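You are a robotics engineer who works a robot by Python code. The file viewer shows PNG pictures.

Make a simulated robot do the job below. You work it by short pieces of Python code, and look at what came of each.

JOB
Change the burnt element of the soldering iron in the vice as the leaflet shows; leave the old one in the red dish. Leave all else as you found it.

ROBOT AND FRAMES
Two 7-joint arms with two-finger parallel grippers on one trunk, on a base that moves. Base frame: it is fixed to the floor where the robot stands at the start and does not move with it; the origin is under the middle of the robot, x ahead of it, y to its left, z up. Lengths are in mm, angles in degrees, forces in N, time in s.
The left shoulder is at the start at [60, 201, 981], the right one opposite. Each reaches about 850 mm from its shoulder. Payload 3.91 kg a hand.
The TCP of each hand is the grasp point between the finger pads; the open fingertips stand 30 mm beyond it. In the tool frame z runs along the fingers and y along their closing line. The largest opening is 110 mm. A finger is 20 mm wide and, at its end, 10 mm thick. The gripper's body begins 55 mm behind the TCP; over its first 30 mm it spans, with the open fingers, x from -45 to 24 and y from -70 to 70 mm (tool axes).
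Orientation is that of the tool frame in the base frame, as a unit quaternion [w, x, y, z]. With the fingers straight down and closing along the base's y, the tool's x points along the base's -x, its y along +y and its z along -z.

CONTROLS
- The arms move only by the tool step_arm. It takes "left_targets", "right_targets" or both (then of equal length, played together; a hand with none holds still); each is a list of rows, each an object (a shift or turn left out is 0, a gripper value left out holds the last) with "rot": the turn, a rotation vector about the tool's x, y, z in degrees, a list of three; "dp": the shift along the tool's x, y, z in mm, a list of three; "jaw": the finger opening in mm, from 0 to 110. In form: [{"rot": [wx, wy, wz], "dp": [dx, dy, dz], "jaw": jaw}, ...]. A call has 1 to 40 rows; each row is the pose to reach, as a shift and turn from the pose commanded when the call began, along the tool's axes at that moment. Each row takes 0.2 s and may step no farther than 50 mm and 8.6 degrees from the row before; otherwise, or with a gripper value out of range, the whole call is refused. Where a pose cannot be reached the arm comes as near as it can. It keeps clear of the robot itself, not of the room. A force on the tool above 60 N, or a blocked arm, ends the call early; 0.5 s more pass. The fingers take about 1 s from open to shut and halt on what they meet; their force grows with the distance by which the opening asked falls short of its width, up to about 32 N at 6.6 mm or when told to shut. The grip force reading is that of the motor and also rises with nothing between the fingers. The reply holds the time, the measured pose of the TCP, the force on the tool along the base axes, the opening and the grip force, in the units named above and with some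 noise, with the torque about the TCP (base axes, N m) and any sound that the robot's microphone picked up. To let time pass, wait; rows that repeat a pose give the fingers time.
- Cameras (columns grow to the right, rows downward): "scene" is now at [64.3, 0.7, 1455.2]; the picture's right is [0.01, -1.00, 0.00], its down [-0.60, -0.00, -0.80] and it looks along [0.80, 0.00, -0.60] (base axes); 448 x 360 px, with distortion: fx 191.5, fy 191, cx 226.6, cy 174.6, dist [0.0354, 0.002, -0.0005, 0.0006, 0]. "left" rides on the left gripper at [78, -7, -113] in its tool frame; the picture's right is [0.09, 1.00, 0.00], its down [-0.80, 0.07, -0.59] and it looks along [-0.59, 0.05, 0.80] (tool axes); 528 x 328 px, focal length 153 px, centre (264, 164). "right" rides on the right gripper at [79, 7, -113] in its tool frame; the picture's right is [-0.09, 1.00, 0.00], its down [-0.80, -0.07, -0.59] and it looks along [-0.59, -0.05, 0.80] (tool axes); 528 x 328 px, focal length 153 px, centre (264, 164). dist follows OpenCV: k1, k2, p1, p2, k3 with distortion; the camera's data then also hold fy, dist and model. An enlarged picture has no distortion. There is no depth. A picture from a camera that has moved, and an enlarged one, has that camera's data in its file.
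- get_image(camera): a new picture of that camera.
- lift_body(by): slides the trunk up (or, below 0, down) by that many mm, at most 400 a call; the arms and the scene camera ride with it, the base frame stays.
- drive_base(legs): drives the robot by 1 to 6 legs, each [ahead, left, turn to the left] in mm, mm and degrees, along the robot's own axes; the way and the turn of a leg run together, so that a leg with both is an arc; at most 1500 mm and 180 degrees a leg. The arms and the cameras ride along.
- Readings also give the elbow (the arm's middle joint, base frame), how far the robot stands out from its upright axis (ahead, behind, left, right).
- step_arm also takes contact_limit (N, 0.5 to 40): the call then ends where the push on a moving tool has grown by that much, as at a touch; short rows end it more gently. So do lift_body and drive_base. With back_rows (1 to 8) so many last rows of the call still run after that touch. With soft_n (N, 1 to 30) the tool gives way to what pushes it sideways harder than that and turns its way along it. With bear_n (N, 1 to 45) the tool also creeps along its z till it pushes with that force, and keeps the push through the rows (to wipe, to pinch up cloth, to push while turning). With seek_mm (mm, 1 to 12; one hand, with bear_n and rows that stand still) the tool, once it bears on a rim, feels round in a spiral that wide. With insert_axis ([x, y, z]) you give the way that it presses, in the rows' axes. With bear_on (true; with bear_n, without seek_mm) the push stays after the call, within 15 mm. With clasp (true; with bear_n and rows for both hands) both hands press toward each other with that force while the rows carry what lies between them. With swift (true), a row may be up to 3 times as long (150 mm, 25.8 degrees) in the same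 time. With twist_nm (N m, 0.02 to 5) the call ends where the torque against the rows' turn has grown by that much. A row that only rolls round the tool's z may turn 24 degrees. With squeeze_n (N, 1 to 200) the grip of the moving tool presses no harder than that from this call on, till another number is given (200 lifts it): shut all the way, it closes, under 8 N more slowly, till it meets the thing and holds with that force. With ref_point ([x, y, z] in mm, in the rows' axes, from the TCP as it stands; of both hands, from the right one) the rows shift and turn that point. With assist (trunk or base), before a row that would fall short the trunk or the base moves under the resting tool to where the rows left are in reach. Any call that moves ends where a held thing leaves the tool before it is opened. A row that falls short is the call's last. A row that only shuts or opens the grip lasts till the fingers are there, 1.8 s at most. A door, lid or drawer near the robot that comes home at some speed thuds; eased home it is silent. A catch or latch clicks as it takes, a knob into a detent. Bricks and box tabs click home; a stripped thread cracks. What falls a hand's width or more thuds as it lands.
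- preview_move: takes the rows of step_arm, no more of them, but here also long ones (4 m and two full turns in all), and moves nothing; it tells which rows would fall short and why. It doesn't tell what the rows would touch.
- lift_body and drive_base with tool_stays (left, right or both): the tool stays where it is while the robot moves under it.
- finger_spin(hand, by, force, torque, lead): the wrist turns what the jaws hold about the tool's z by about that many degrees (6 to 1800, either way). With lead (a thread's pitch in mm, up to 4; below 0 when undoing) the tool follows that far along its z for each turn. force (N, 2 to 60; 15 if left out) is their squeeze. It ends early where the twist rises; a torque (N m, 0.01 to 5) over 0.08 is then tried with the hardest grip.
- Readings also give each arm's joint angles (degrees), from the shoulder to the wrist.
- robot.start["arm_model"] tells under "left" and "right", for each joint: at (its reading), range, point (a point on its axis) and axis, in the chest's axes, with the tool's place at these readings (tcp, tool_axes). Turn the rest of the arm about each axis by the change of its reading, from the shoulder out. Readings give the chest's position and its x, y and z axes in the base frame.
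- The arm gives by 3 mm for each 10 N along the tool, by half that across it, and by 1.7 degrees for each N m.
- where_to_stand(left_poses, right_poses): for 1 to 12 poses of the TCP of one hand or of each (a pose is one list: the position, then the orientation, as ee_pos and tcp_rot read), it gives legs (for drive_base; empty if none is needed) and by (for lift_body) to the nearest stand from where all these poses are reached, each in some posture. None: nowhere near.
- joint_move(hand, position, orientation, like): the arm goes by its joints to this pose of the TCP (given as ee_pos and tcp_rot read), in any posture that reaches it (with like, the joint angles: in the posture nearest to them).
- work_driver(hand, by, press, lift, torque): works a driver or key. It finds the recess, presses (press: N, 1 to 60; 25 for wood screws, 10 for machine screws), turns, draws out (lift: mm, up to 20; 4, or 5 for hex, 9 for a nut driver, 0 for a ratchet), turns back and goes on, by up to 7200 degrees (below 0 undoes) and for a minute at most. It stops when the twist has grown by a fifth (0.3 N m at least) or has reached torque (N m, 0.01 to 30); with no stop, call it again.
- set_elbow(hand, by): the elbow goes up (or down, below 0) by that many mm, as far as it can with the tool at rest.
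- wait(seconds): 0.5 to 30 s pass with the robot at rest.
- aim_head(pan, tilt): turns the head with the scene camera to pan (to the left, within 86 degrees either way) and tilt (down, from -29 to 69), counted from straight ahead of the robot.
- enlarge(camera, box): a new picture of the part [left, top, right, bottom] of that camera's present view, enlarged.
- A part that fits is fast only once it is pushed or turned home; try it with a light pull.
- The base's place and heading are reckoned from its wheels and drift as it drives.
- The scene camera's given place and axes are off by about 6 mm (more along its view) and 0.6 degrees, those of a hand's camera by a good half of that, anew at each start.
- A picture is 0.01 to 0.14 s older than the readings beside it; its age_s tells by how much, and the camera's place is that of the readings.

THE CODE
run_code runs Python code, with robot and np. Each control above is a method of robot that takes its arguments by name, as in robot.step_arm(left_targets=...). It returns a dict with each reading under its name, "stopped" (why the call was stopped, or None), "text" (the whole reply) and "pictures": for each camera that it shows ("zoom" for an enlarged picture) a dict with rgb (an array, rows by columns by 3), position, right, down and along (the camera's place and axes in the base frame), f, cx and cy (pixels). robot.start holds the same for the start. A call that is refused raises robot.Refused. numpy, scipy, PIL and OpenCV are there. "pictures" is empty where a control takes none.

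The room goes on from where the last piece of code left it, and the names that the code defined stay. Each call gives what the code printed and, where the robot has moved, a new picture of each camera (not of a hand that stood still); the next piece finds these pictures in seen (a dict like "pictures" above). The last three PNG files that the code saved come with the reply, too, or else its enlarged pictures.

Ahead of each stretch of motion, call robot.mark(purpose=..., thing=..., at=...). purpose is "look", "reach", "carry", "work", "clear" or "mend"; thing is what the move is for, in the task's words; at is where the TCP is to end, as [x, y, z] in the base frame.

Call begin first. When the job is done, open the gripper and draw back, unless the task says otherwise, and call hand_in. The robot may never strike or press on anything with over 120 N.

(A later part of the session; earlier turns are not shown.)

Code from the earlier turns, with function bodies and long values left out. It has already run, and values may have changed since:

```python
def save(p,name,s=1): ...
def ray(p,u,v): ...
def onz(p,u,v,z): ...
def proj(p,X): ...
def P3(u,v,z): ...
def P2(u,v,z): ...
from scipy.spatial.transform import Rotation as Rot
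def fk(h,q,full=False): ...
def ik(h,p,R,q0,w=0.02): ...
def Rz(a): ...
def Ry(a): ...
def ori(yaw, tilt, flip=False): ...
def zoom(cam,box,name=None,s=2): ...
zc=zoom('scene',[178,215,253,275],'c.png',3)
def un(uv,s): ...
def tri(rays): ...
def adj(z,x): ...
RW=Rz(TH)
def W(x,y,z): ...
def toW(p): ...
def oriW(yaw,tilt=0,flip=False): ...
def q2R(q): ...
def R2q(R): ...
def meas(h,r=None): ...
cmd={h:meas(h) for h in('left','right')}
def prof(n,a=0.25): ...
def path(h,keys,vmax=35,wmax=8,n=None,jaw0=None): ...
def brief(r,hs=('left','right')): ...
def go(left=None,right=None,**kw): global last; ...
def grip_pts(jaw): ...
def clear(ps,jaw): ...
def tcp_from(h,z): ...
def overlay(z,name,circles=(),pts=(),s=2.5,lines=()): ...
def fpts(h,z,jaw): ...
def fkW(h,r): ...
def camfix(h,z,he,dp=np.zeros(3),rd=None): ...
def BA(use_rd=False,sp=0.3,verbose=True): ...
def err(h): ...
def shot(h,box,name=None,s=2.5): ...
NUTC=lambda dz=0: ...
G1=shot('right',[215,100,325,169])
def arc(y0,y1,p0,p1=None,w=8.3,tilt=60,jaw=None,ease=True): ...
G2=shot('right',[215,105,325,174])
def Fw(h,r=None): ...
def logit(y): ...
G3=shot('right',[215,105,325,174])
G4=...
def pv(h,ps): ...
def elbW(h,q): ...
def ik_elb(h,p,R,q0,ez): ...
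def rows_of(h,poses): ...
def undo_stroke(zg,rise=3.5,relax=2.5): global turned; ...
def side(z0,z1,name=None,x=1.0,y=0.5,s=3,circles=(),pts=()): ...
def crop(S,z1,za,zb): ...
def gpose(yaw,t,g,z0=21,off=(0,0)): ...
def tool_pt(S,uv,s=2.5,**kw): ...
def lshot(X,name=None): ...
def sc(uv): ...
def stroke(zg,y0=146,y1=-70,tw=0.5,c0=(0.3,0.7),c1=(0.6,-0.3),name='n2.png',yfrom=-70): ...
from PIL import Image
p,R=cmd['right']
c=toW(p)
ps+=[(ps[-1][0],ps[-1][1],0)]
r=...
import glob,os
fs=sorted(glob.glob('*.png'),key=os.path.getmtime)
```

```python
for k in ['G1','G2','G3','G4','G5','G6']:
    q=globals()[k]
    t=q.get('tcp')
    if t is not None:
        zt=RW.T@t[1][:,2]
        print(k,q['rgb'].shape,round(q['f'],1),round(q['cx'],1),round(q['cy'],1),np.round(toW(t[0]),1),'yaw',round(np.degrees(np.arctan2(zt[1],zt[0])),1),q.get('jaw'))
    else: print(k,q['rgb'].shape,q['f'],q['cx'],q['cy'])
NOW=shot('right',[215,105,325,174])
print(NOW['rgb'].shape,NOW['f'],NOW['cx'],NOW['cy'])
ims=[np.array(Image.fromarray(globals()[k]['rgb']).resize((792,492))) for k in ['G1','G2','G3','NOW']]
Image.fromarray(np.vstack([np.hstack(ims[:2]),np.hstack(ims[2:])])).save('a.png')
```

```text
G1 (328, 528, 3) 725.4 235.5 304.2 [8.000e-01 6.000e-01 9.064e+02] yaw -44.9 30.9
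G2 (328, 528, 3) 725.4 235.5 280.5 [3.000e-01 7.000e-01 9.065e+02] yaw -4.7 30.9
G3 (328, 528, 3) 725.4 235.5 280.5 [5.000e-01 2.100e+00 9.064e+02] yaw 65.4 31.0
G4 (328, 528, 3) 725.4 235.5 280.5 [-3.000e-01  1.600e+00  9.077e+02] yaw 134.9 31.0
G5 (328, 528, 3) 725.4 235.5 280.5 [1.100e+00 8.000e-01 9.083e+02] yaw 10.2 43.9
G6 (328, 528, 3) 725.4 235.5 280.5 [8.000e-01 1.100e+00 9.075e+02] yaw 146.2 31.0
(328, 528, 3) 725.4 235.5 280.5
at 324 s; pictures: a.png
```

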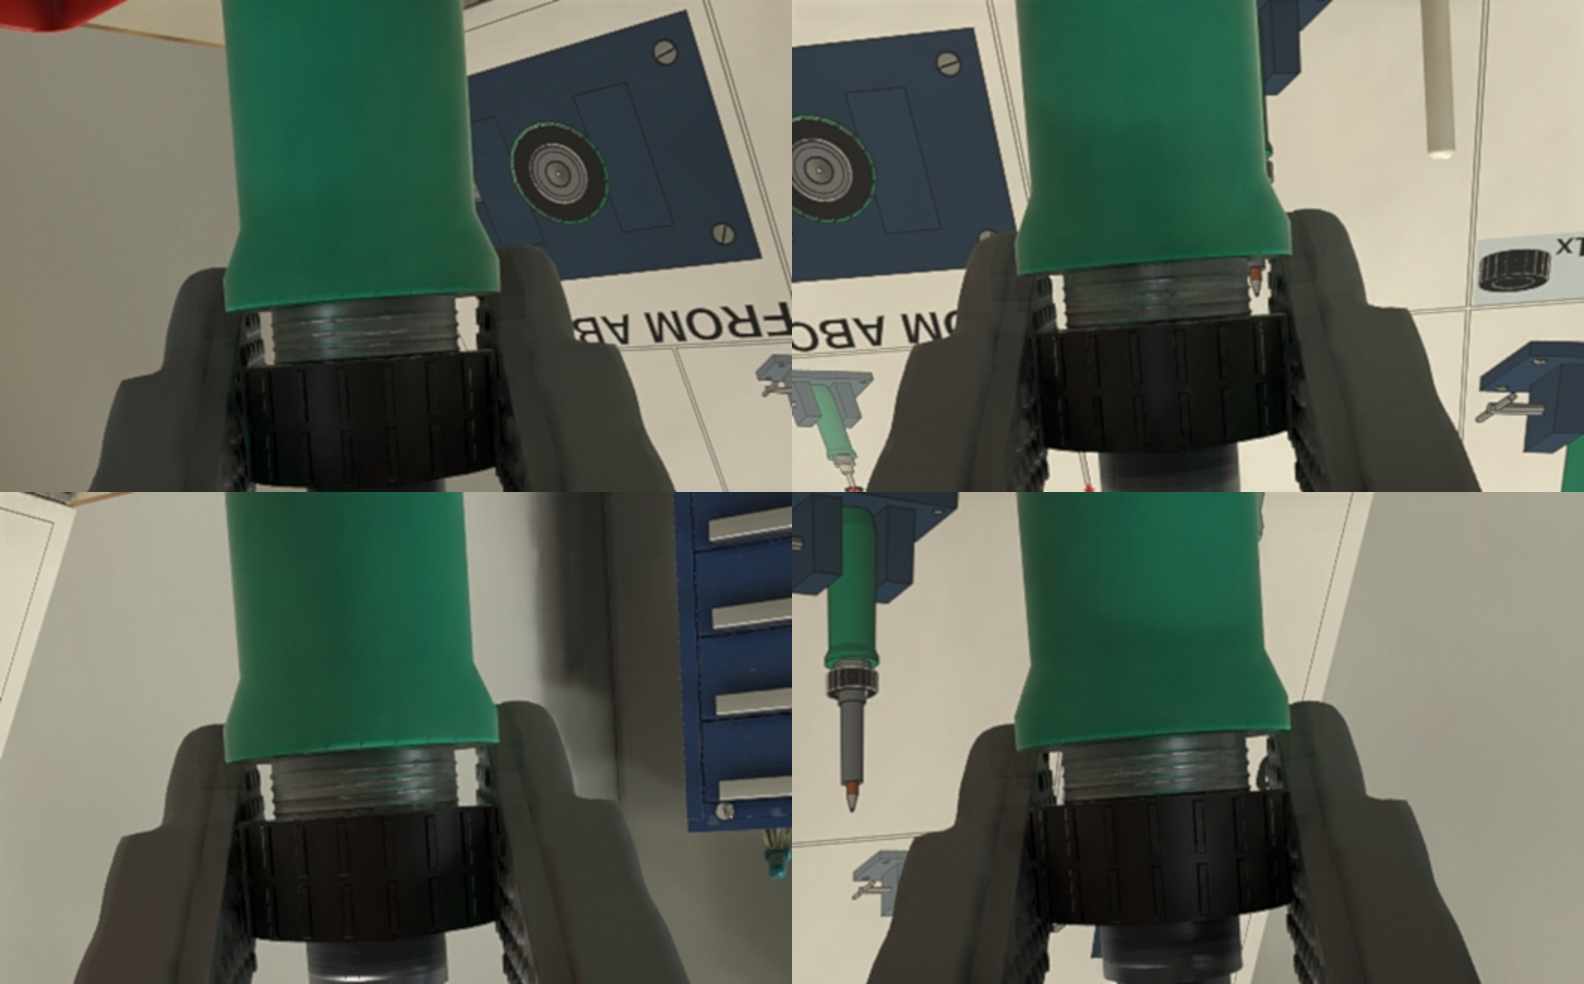

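```python
from scipy.ndimage import map_coordinates, gaussian_filter1d
def gapm(rgb,show=None):
    im=rgb.astype(float); sc=im.shape[1]/528
    # side windows: bright background between flare and nut, and centre profile along tilted columns
    out=[]
    for xc in (205,225,245,265,285):
        ys=np.arange(130,260,0.1)
        pr=np.zeros((len(ys),3))
        for dx in np.arange(-8,8.1,1):
            for c in range(3):
                pr[:,c]+=map_coordinates(im[...,c],[(ys-0.07*dx+0.5)*sc-0.5,np.full_like(ys,(xc+dx+0.5)*sc-0.5)],order=1)
        pr/=17
        g=pr[:,1]-pr[:,0]
        i1=np.argmin(gaussian_filter1d(g,5,order=1))
        L=np.log(pr.mean(1)+5); d=gaussian_filter1d(L,6,order=1)
        lo=i1+330; hi=min(i1+480,len(ys))
        i2=lo+np.argmin(d[lo:hi])
        out.append((ys[i2]-ys[i1])*2.5)
    return np.round(out,1),round(np.mean(out),1)
for k in ['G1','G2','G3','NOW']: print(k,gapm(globals()[k]['rgb']))
for f in ['n5.png','n6a.png','n6.png']: print(f,gapm(np.array(Image.open(f).convert('RGB'))))
a=Image.fromarray(G1['rgb'][170:310,130:360]).resize((1150,700),Image.BICUBIC)
b=Image.fromarray(NOW['rgb'][130:270,130:360]).resize((1150,700),Image.BICUBIC)
x=np.vstack([np.array(a),np.array(b)]).astype(float); x=(255*(x/255)**0.6).astype(np.uint8)
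Image.fromarray(x).save('a.png')
```

```text
G1 (array([97.5, 98.2, 98.7, 98.5, 97.7]), np.float64(98.1))
G2 (array([108.7,  98.2,  99.5,  98.7,  98. ]), np.float64(100.6))
G3 (array([112.2,  99.2,  98.7,  99. ,  98.5]), np.float64(101.5))
NOW (array([ 99.7, 100.7, 101.5, 100.7,  99.5]), np.float64(100.4))
n5.png (array([100. , 100.2, 100. ,  99.7,  99. ]), np.float64(99.8))
n6a.png (array([100. , 100.7, 101.2, 100.7,  99.2]), np.float64(100.4))
n6.png (array([100. , 100.7, 101.7, 101. ,  99.5]), np.float64(100.6))
at 324 s; pictures: a.png
```

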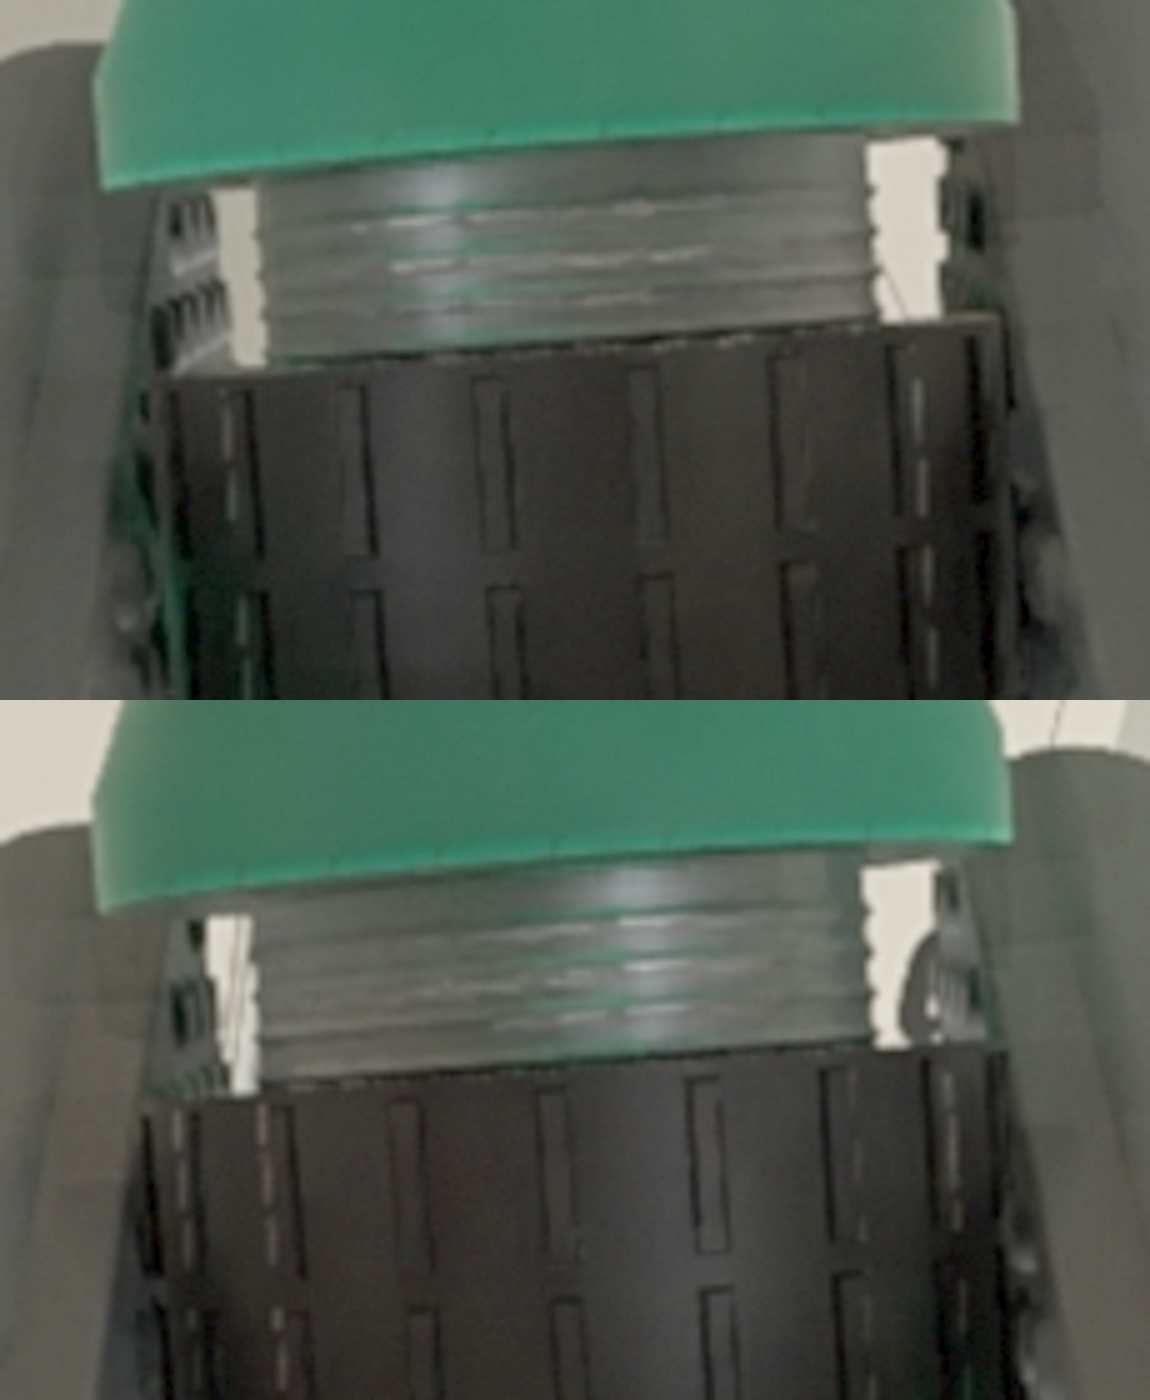

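```python
def gap2(rgb,exp):
    im=rgb.astype(float); sc=im.shape[1]/528
    out=[];hs=[]
    for xc in (215,230,245,260,275):
        ys=np.arange(110,325,0.1)
        pr=np.zeros((len(ys),3))
        for dx in np.arange(-7,7.1,1):
            for c in range(3):
                pr[:,c]+=map_coordinates(im[...,c],[(ys-0.07*dx+0.5)*sc-0.5,np.full_like(ys,(xc+dx+0.5)*sc-0.5)],order=1)
        pr/=15
        g=pr[:,1]-pr[:,0]
        i1=np.argmin(gaussian_filter1d(g,5,order=1))
        L=np.log(pr.mean(1)+5); d=gaussian_filter1d(L,6,order=1)
        lo=i1+330; hi=min(i1+760,len(ys))
        i2=lo+np.argmin(d[lo:hi])
        out.append((ys[i2]-ys[i1])*2.5); hs.append(ys[i1]*2.5)
    return np.round(out,1),round(np.median(out),1),round(np.median(hs))
for k in ['G%d'%i for i in range(1,13)]+['N4','N5','N6','N7']:
    q=globals()[k]; t=q.get('tcp'); zt=RW.T@t[1][:,2]
    print(k,round(q['f']),np.round(toW(t[0])[2],1),'yaw',round(np.degrees(np.arctan2(zt[1],zt[0])),1),q.get('jaw'),gap2(q['rgb'],0))
for f in ['n0.png','n1.png','n2.png','n3.png','n4.png','n5.png','n6a.png','n6.png']: print(f,gap2(np.array(Image.open(f).convert('RGB')),0))
def crop(rgb,y):
    sc=rgb.shape[1]/528
    a=Image.fromarray(rgb).resize((920,400),Image.BICUBIC,box=(130*sc,y*sc,360*sc,(y+100)*sc))
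    return (255*(np.array(a)/255.)**0.6).astype(np.uint8)
L=lambda f:np.array(Image.open(f).convert('RGB'))
A=np.vstack([crop(G1['rgb'],185),crop(G2['rgb'],161),crop(G3['rgb'],157),crop(G4['rgb'],150)])
B=np.vstack([crop(L('n4.png'),152),crop(L('n5.png'),154),crop(L('n6a.png'),146),crop(L('n6.png'),146)])
Image.fromarray(np.hstack([A,B])).save('a.png')
```

```text
G1 725 906.4 yaw -44.9 30.9 (array([98.2, 98.7, 98.7, 98.7, 98. ]), np.float64(98.7), 494)
G2 725 906.5 yaw -4.7 30.9 (array([109.2,  98.7,  99.2,  99. ,  98.7]), np.float64(99.0), 433)
G3 725 906.4 yaw 65.4 31.0 (array([113.2,  99.2,  99. ,  98.5, 112.5]), np.float64(99.2), 425)
G4 725 907.7 yaw 134.9 31.0 (array([116.2,  98.7,  98.5,  98.5,  98. ]), np.float64(98.5), 419)
G5 725 908.3 yaw 10.2 43.9 (array([119.2, 119.5, 117.2, 116.2, 118. ]), np.float64(118.0), 403)
G6 725 907.5 yaw 146.2 31.0 (array([120.2, 121.2, 121.7, 121.7, 120.5]), np.float64(121.2), 400)
G7 725 911.3 yaw 145.8 31.2 (array([143.5, 144.5, 144. , 143.7, 142.7]), np.float64(143.7), 368)
G8 725 910.4 yaw 146.3 31.1 (array([156.7, 158. , 121.2, 143. , 142. ]), np.float64(143.0), 429)
G9 725 909.6 yaw 145.6 31.2 (array([166. , 167.7, 167.7, 167.2, 166.2]), np.float64(167.2), 439)
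G10 725 909.6 yaw 146.0 31.2 (array([166. , 167.7, 168. , 167.2, 166.2]), np.float64(167.2), 379)
G11 725 915.6 yaw 146.0 31.2 (array([183.7, 185.2, 185.7, 186.7, 184. ]), np.float64(185.2), 291)
G12 491 935.5 yaw 145.9 31.2 (array([ 93.2, 182.7, 181.5, 134. , 135.2]), np.float64(135.2), 418)
Traceback (most recent call last):
  File "code104", line 20, in <module>
    print(k,round(q['f']),np.round(toW(t[0])[2],1),'yaw',round(np.degrees(np.arctan2(zt[1],zt[0])),1),q.get('jaw'),gap2(q['rgb'],0))
                                                                                                                   ~~~~^^^^^^^^^^^^
  File "code104", line 15, in gap2
    i2=lo+np.argmin(d[lo:hi])
          ~~~~~~~~~^^^^^^^^^^
ValueError: attempt to get argmin of an empty sequence
at 324 s; pictures: none, as the robot has not moved
```

```python
for f in ['n0.png','n1.png','n2.png','n3.png','n4.png','n5.png','n6a.png','n6.png']: print(f,gap2(np.array(Image.open(f).convert('RGB')),0))
def crop(rgb,y):
    sc=rgb.shape[1]/528
    a=Image.fromarray(rgb).resize((920,400),Image.BICUBIC,box=(130*sc,y*sc,360*sc,(y+100)*sc))
    return (255*(np.array(a)/255.)**0.6).astype(np.uint8)
LD=lambda f:np.array(Image.open(f).convert('RGB'))
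A=np.vstack([crop(G1['rgb'],183),crop(G2['rgb'],158),crop(G3['rgb'],155),crop(G4['rgb'],152)])
B=np.vstack([crop(LD('n4.png'),152),crop(LD('n5.png'),154),crop(LD('n6a.png'),146),crop(LD('n6.png'),146)])
Image.fromarray(np.hstack([A,B])).save('a.png')
```

```text
n0.png (array([168.2, 168.2, 168.5, 167.2, 166.7]), np.float64(168.2), 363)
n1.png (array([145.5, 145.5, 145.5, 145.2, 144. ]), np.float64(145.5), 375)
n2.png (array([143.5, 143.7, 143.2, 143.7, 142.2]), np.float64(143.5), 406)
n3.png (array([122.5, 122.5, 122.2, 121.2, 133. ]), np.float64(122.5), 405)
n4.png (array([120.5, 121.5, 100.5, 100.2, 119.5]), np.float64(119.5), 413)
n5.png (array([100.7, 100.5, 100.2,  99.7,  99. ]), np.float64(100.2), 419)
n6a.png (array([100.2, 101.2, 101.2, 101. , 100. ]), np.float64(101.0), 399)
n6.png (array([100.7, 100.7, 101.7, 101.5, 100.2]), np.float64(100.7), 401)
at 324 s; pictures: a.png
```

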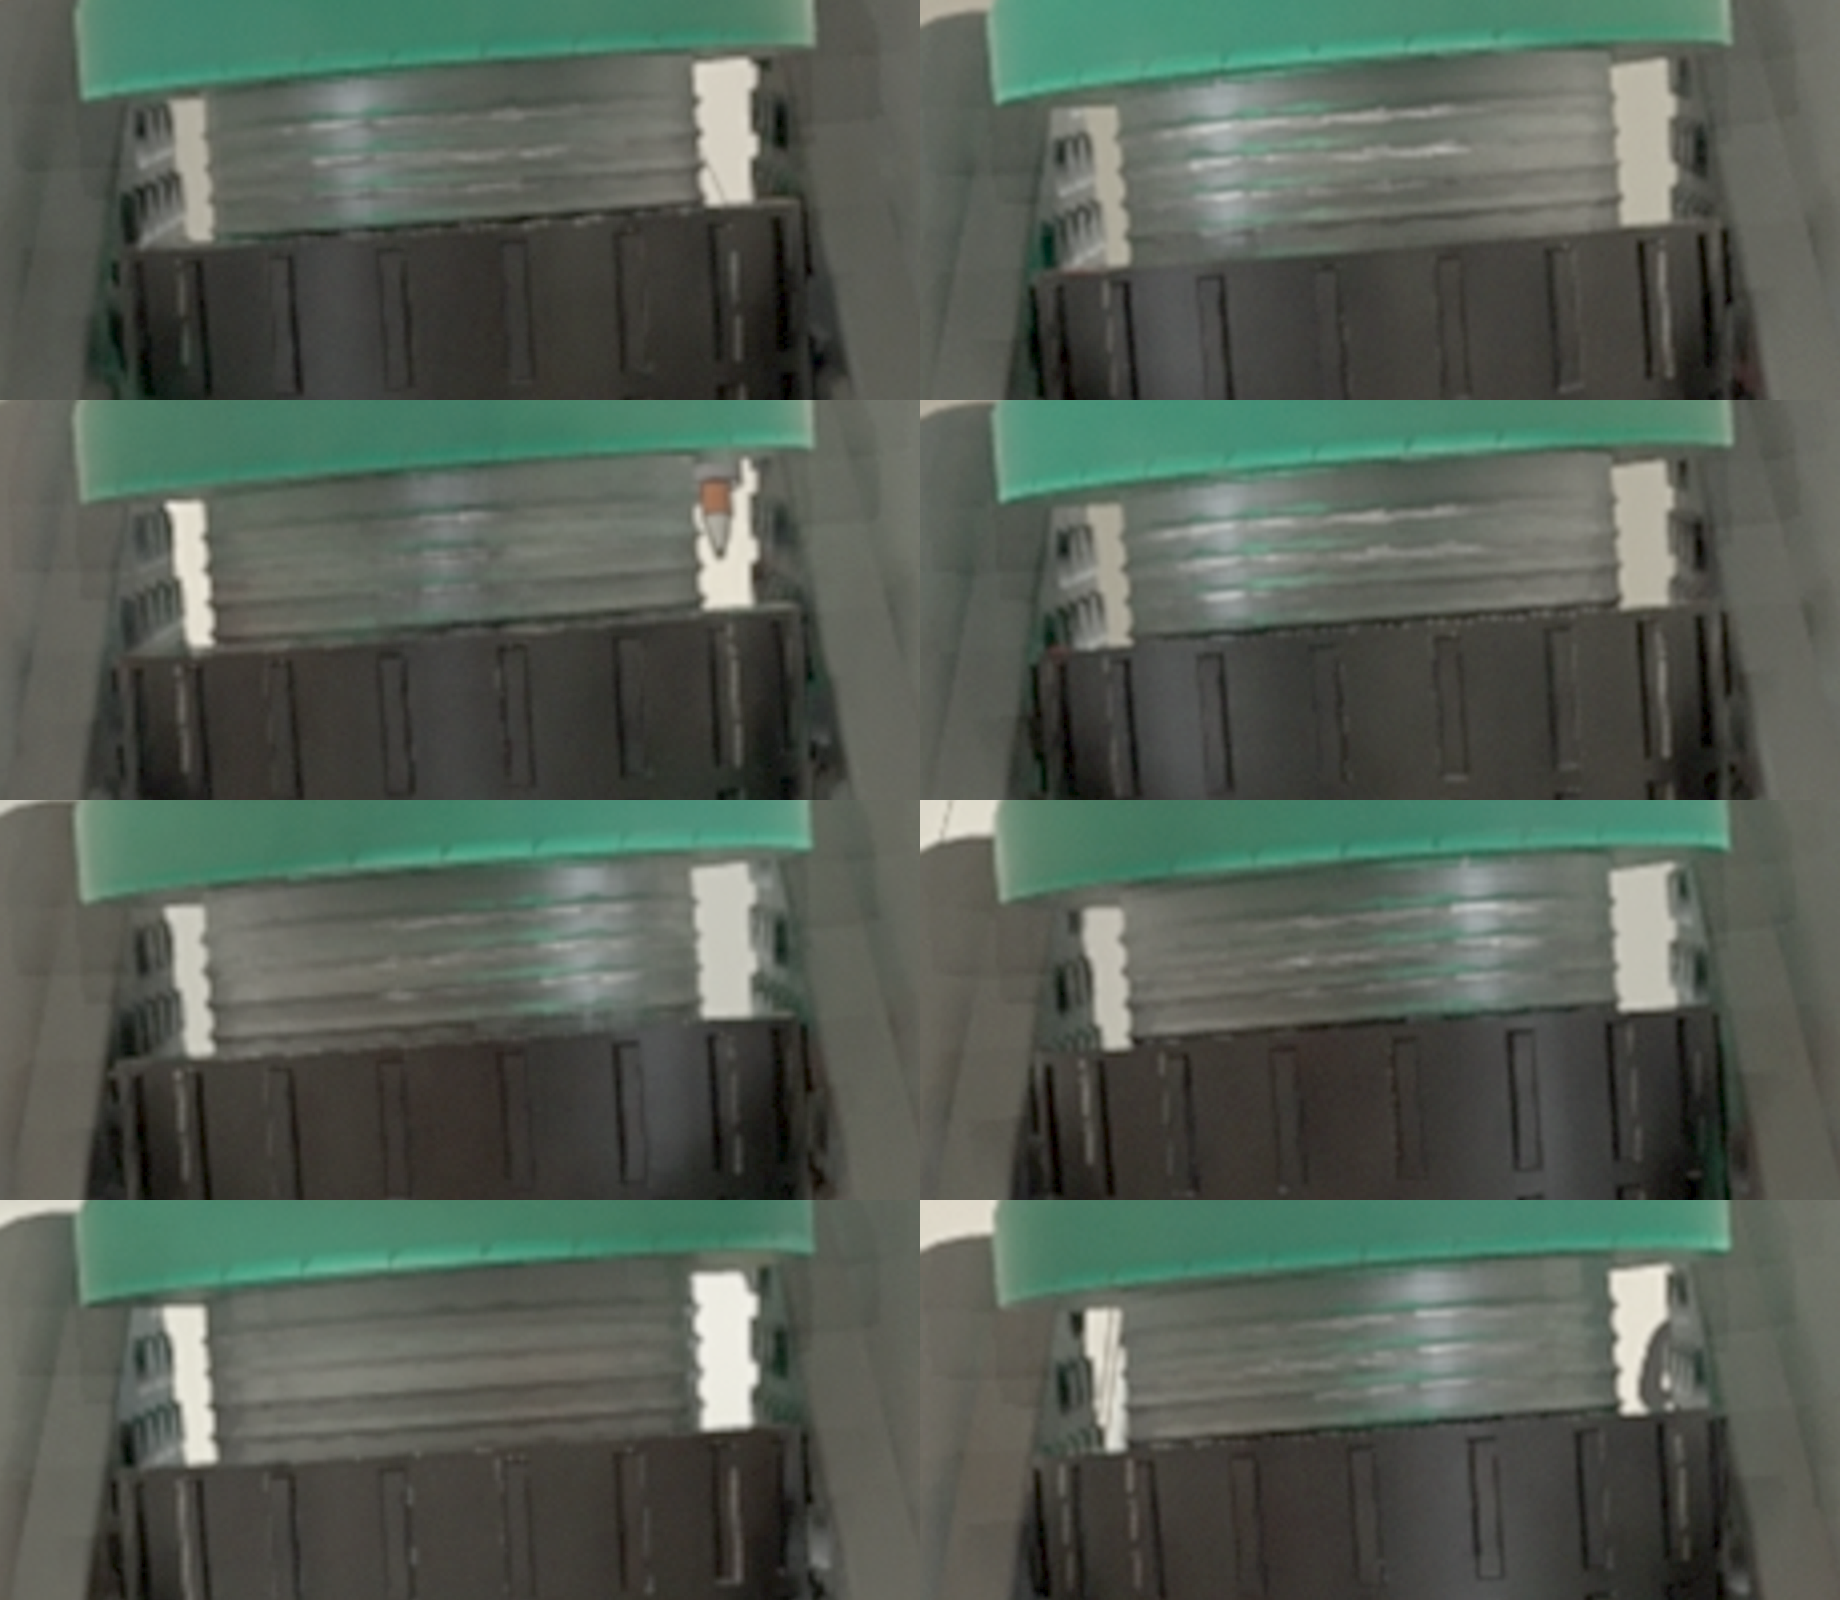

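```python
def prof_y(im,xc,ys,hw,sc):
    pr=np.zeros((len(ys),3)); n=0
    for dx in np.arange(-hw,hw+.01,0.5):
        n+=1
        for c in range(3):
            pr[:,c]+=map_coordinates(im[...,c],[(ys-0.07*dx+0.5)*sc-0.5,np.full_like(ys,(xc+dx+0.5)*sc-0.5)],order=1)
    return pr/n
def nuth(rgb,cy=280.5,dzcam=0):
    im=rgb.astype(float); sc=im.shape[1]/528
    ys=np.arange(110,300,0.05)
    pr=prof_y(im,243,ys,10,sc); g=pr[:,1]-pr[:,0]
    yf=ys[np.argmin(gaussian_filter1d(g,10,order=1))]
    res=[]
    for xc,hw in ((179.5,1.0),(311,2.5)):
        pr=prof_y(im,xc,ys,hw,sc).mean(1)
        d=gaussian_filter1d(pr,12,order=1)
        m=(ys>yf+28)&(ys<yf+80)
        res.append(ys[m][np.argmin(d[m])])
    yn=res[0]+(res[1]-res[0])*(243-179.5)/(311-179.5)
    # elevation of rays: optical axis about 6.4 deg above level, picture-down = up
    el=lambda y: np.radians(6.4)+np.arctan((y-cy)/725.4)
    D=133.
    zf=np.tan(el(yf))*(D-17.5)
    t=np.tan(el(yn)); zn=t*(D+9 if t>0 else D-9)
    return round(yf,2),round(yn,2),'cam above flare %.2f'%-zf,'gap %.2f'%(zn-zf)
print('G1',nuth(G1['rgb'],304.2))
for k in ['G2','G3','G4','NOW']: print(k,nuth(globals()[k]['rgb']))
for f in ['n0.png','n1.png','n2.png','n3.png','n4.png','n5.png','n6a.png','n6.png']: print(f,nuth(LD(f)))
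print(np.degrees(np.arcsin(NOW['along'][2])), toW(NOW['position']))
```

```text
G1 (np.float64(197.85), np.float64(238.38), 'cam above flare 3.91', 'gap 6.93')
G2 (np.float64(173.25), np.float64(214.41), 'cam above flare 4.05', 'gap 7.01')
G3 (np.float64(170.05), np.float64(213.97), 'cam above flare 4.55', 'gap 7.43')
G4 (np.float64(167.8), np.float64(213.15), 'cam above flare 4.90', 'gap 7.62')
NOW (np.float64(160.65), np.float64(203.73), 'cam above flare 6.02', 'gap 6.91')
n0.png (np.float64(145.25), np.float64(212.5), 'cam above flare 8.40', 'gap 10.99')
n1.png (np.float64(150.05), np.float64(213.58), 'cam above flare 7.66', 'gap 10.46')
n2.png (np.float64(162.45), np.float64(219.37), 'cam above flare 5.74', 'gap 9.66')
n3.png (np.float64(162.25), np.float64(214.34), 'cam above flare 5.77', 'gap 8.71')
n4.png (np.float64(165.55), np.float64(213.05), 'cam above flare 5.25', 'gap 7.95')
n5.png (np.float64(167.95), np.float64(210.22), 'cam above flare 4.88', 'gap 7.03')
n6a.png (np.float64(159.65), np.float64(203.02), 'cam above flare 6.17', 'gap 6.92')
n6.png (np.float64(160.65), np.float64(203.73), 'cam above flare 6.02', 'gap 6.91')
6.512550483992891 [-122.32126198  -58.12253068  894.74785459]
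at 324 s; pictures: none, as the robot has not moved
```

```python
p,R=cmd['right']
robot.mark(purpose='work',thing='nut: tighten',at=list(p))
ps=[(p,Rot.from_euler('z',-a,degrees=True).as_matrix()@R) for a in (1,2,3,3,3,3)]
r=go(right=ps)
print([l for l in r['text'].split('\n') if 'sound' in l.lower() or 'right_mo' in l or 'heard' in l.lower()])
q=shot('right',[215,105,325,174],'n7.png'); print(nuth(q['rgb']))
```

```text
t 324.8 stopped: None
  right W [1.100e+00 4.000e-01 9.084e+02] cmd [1.100e+00 4.000e-01 9.084e+02] rot err [-0.   0.1  1.3] F [ 1.6 -1.8 -1.2] M [-0.08 -0.04  0.18] jaw 31.2 31.8 q [-63.2, 38.8, -26.7, 130.8, 22.1, -34.5, -10.1]
  | right joints allow a turn about the tool's z of: [300.0, -110.0]
['right_moment: [-0.06, -0.07, 0.18]']
(np.float64(160.3), np.float64(203.37), 'cam above flare 6.07', 'gap 6.89')
at 325 s; pictures: scene, n7.png
```

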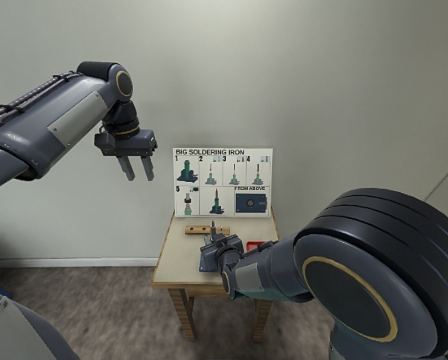

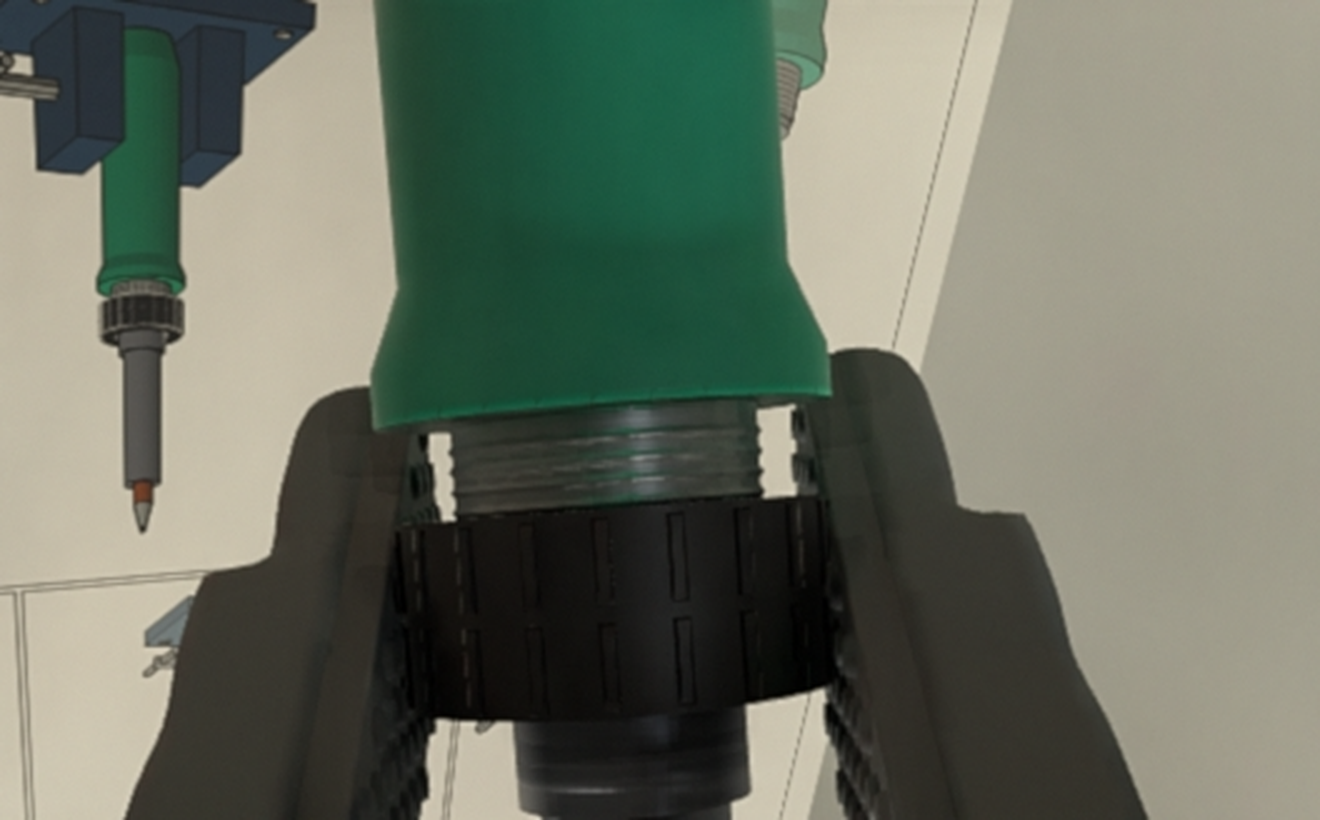

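```python
p,R=cmd['right']
ps=[(p,Rot.from_euler('z',-a,degrees=True).as_matrix()@R) for a in (1,2,3,4,4,4,4)]
r=go(right=ps)
print([l for l in r['text'].split('\n') if 'sound' in l.lower() or 'right_mo' in l or 'heard' in l.lower()])
q=shot('right',[215,105,325,174],'n8.png'); print(nuth(q['rgb']))
zt=RW.T@meas('right')[1][:,2]; print('yaw',np.degrees(np.arctan2(zt[1],zt[0])))
```

```text
t 326.3 stopped: None
  right W [1.100e+00 3.000e-01 9.084e+02] cmd [1.100e+00 4.000e-01 9.084e+02] rot err [-0.1  0.1  1.3] F [ 3.3 -1.  -0.8] M [0.14 0.01 0.53] jaw 31.2 32.6 q [-67.1, 40.4, -28.7, 130.1, 29.4, -34.3, -11.4]
  | right joints allow a turn about the tool's z of: [300.0, -90.0]
['right_moment: [0.13, 0.06, 0.53]']
(np.float64(160.35), np.float64(203.29), 'cam above flare 6.06', 'gap 6.87')
yaw 21.09058029803274
at 326 s; pictures: scene, right, n8.png
```

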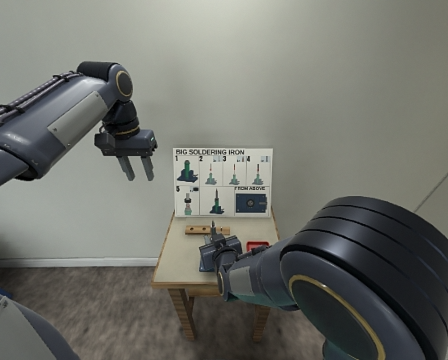

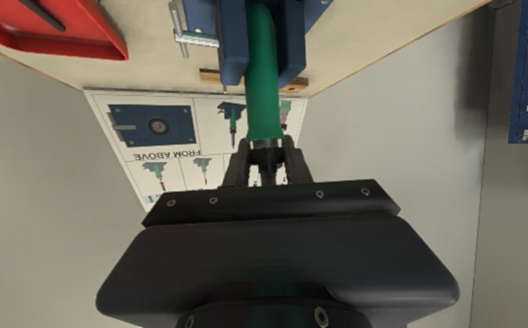

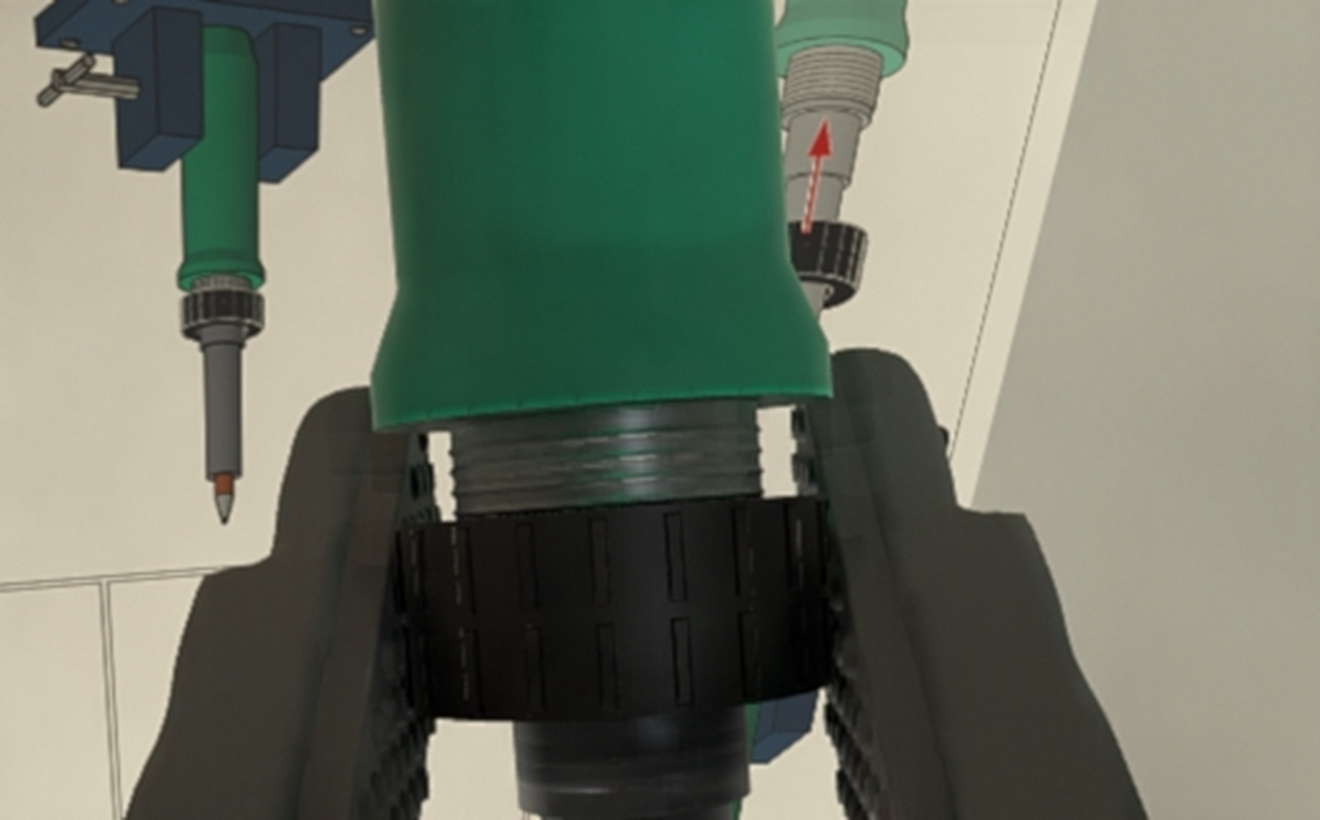

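```python
p,R=meas('right')
k1=(p-R[:,2]*55,R,60)
k2=(W(-75,-110,1010),oriW(30,45),60)
k3=(W(-60,-240,1080),oriW(30,25),60)
ps=[(cmd['right'][0],R,60)]
tail=path('right',[k1,k2,k3],30)
for t in tail: print(np.round(toW(t[0])),t[2] if len(t)>2 else None)
pv('right',ps+tail)
```

```text
[ -5.  -1. 911.] 7.1931824921429985
[-20.  -5. 919.] 23.59879960202609
[-38. -13. 930.] 49.21685132964927
[-51. -27. 947.] 60.0
[-62. -47. 965.] 60.0
[-70. -72. 984.] 60.0
[ -74.  -98. 1002.] 60.0
[ -75. -122. 1018.] 60.0
[ -75. -147. 1033.] 60.0
[ -73. -172. 1047.] 60.0
[ -70. -198. 1061.] 60.0
[ -66. -220. 1071.] 60.0
[ -62. -234. 1077.] 60.0
[ -60. -240. 1080.] 60.0
at 326 s; pictures: scene
```

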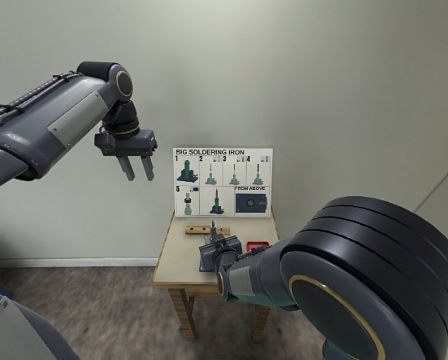

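```python
k1=(p-R[:,2]*62,R,56)
k2=(W(-80,-110,1010),oriW(30,45),56)
k3=(W(-60,-240,1080),oriW(30,25),56)
tail=[(t[0],t[1],56) for t in path('right',[k1,k2,k3],30)]
ps=[(cmd['right'][0],cmd['right'][1],56)]+tail
print(clear(ps,56))
print(pv('right',ps))
```

```text
[ 10.   9.   8.  14.  30.  42.  60.  80.  98. 118. 140. 165. 185. 199.
 205.]
every row is in reach
at 326 s; pictures: scene
```

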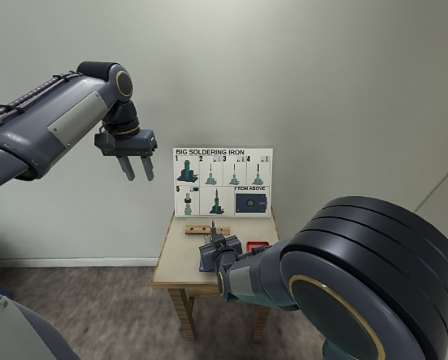

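```python
robot.mark(purpose='clear',thing='nut',at=list(ps[-1][0]))
r=go(right=ps)
print([l for l in r['text'].split('\n') if 'sound' in l.lower() or 'heard' in l.lower()])
zE=zoom('scene',[178,215,253,275])
a=np.array(Image.fromarray(zc['rgb']).resize((896,720),Image.BICUBIC)); b=np.array(Image.fromarray(zE['rgb']).resize((896,720),Image.BICUBIC))
Image.fromarray(np.hstack([a,b])).save('a.png')
zoom('scene',[145,200,300,300],'b.png',2.5)
```

```text
t 330.4 stopped: None
  right W [ -58.9 -240.4 1079.9] cmd [ -60. -240. 1080.] rot err [ 0.2 -0.1  0.3] F [0.4 0.2 0. ] M [ 0.02  0.01 -0.04] jaw 56.2 0.0 q [-105.8, -36.0, -55.6, 110.2, 129.6, -84.6, -158.4]
  | right joints allow a turn about the tool's z of: [360.0, -30.0]
[]
at 330 s; pictures: scene, right, a.png, b.png
```

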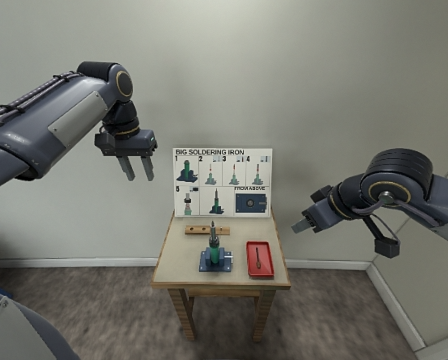

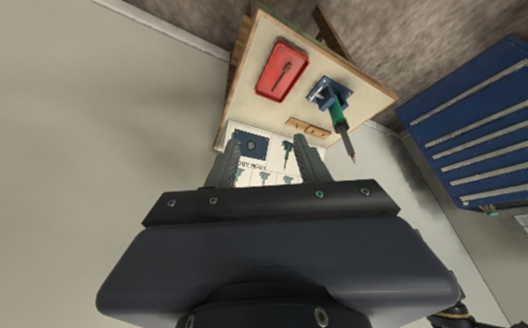

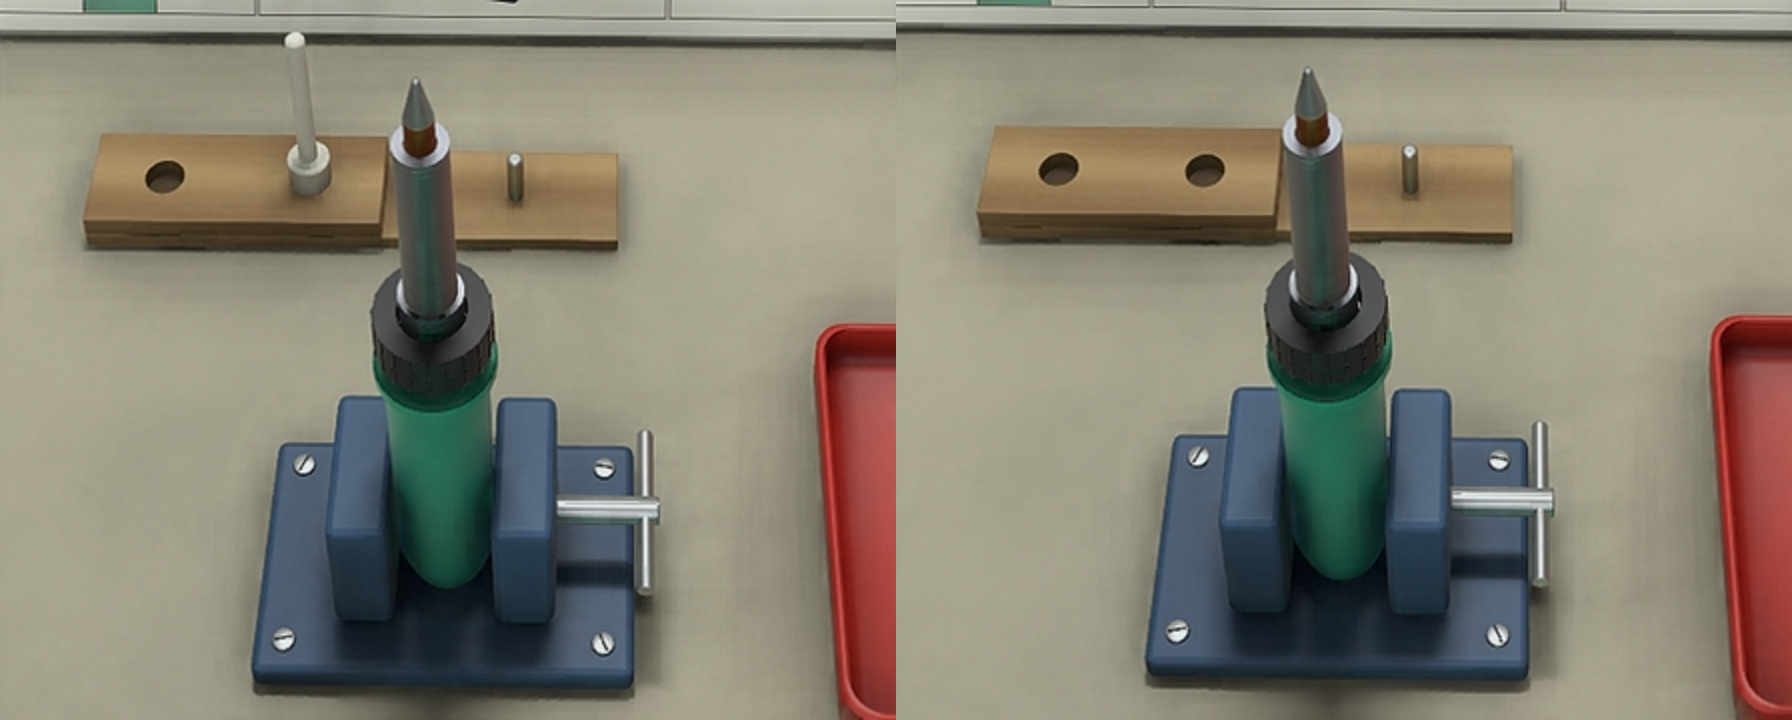

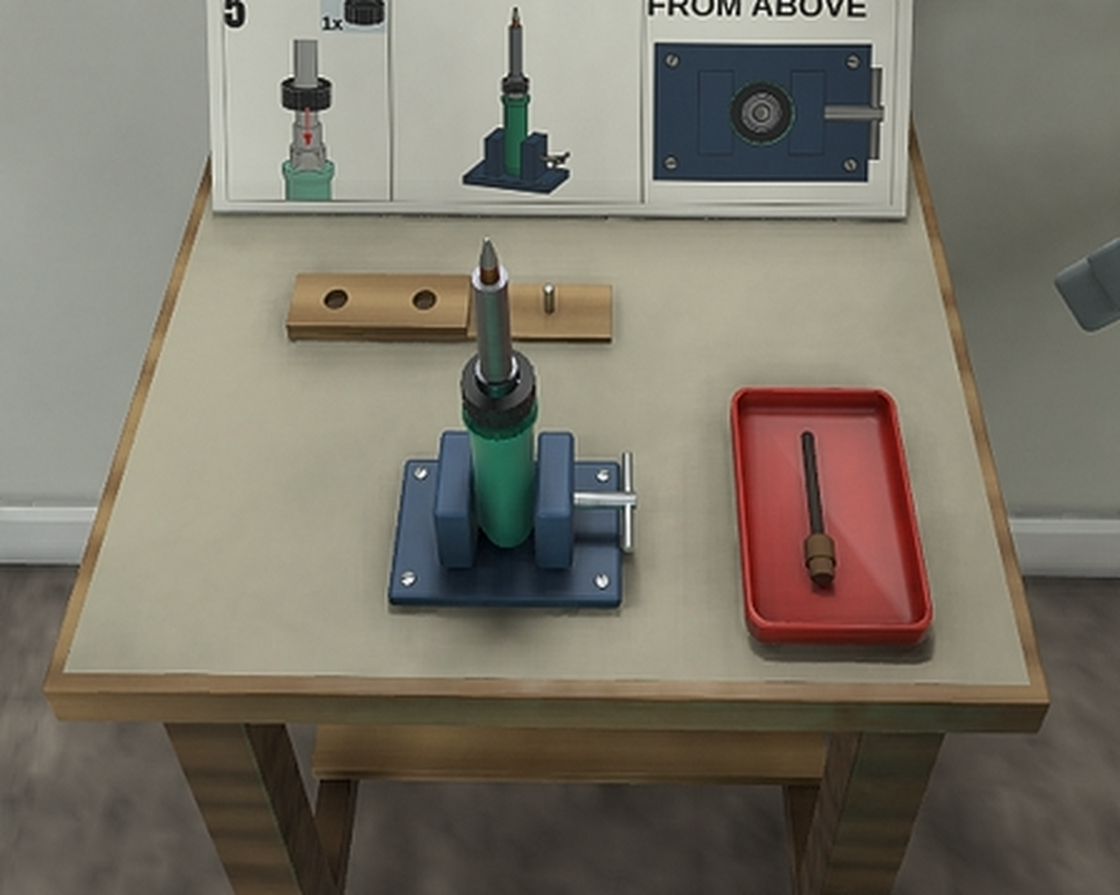

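Request:
hand_in()

```text
Handed in.
```

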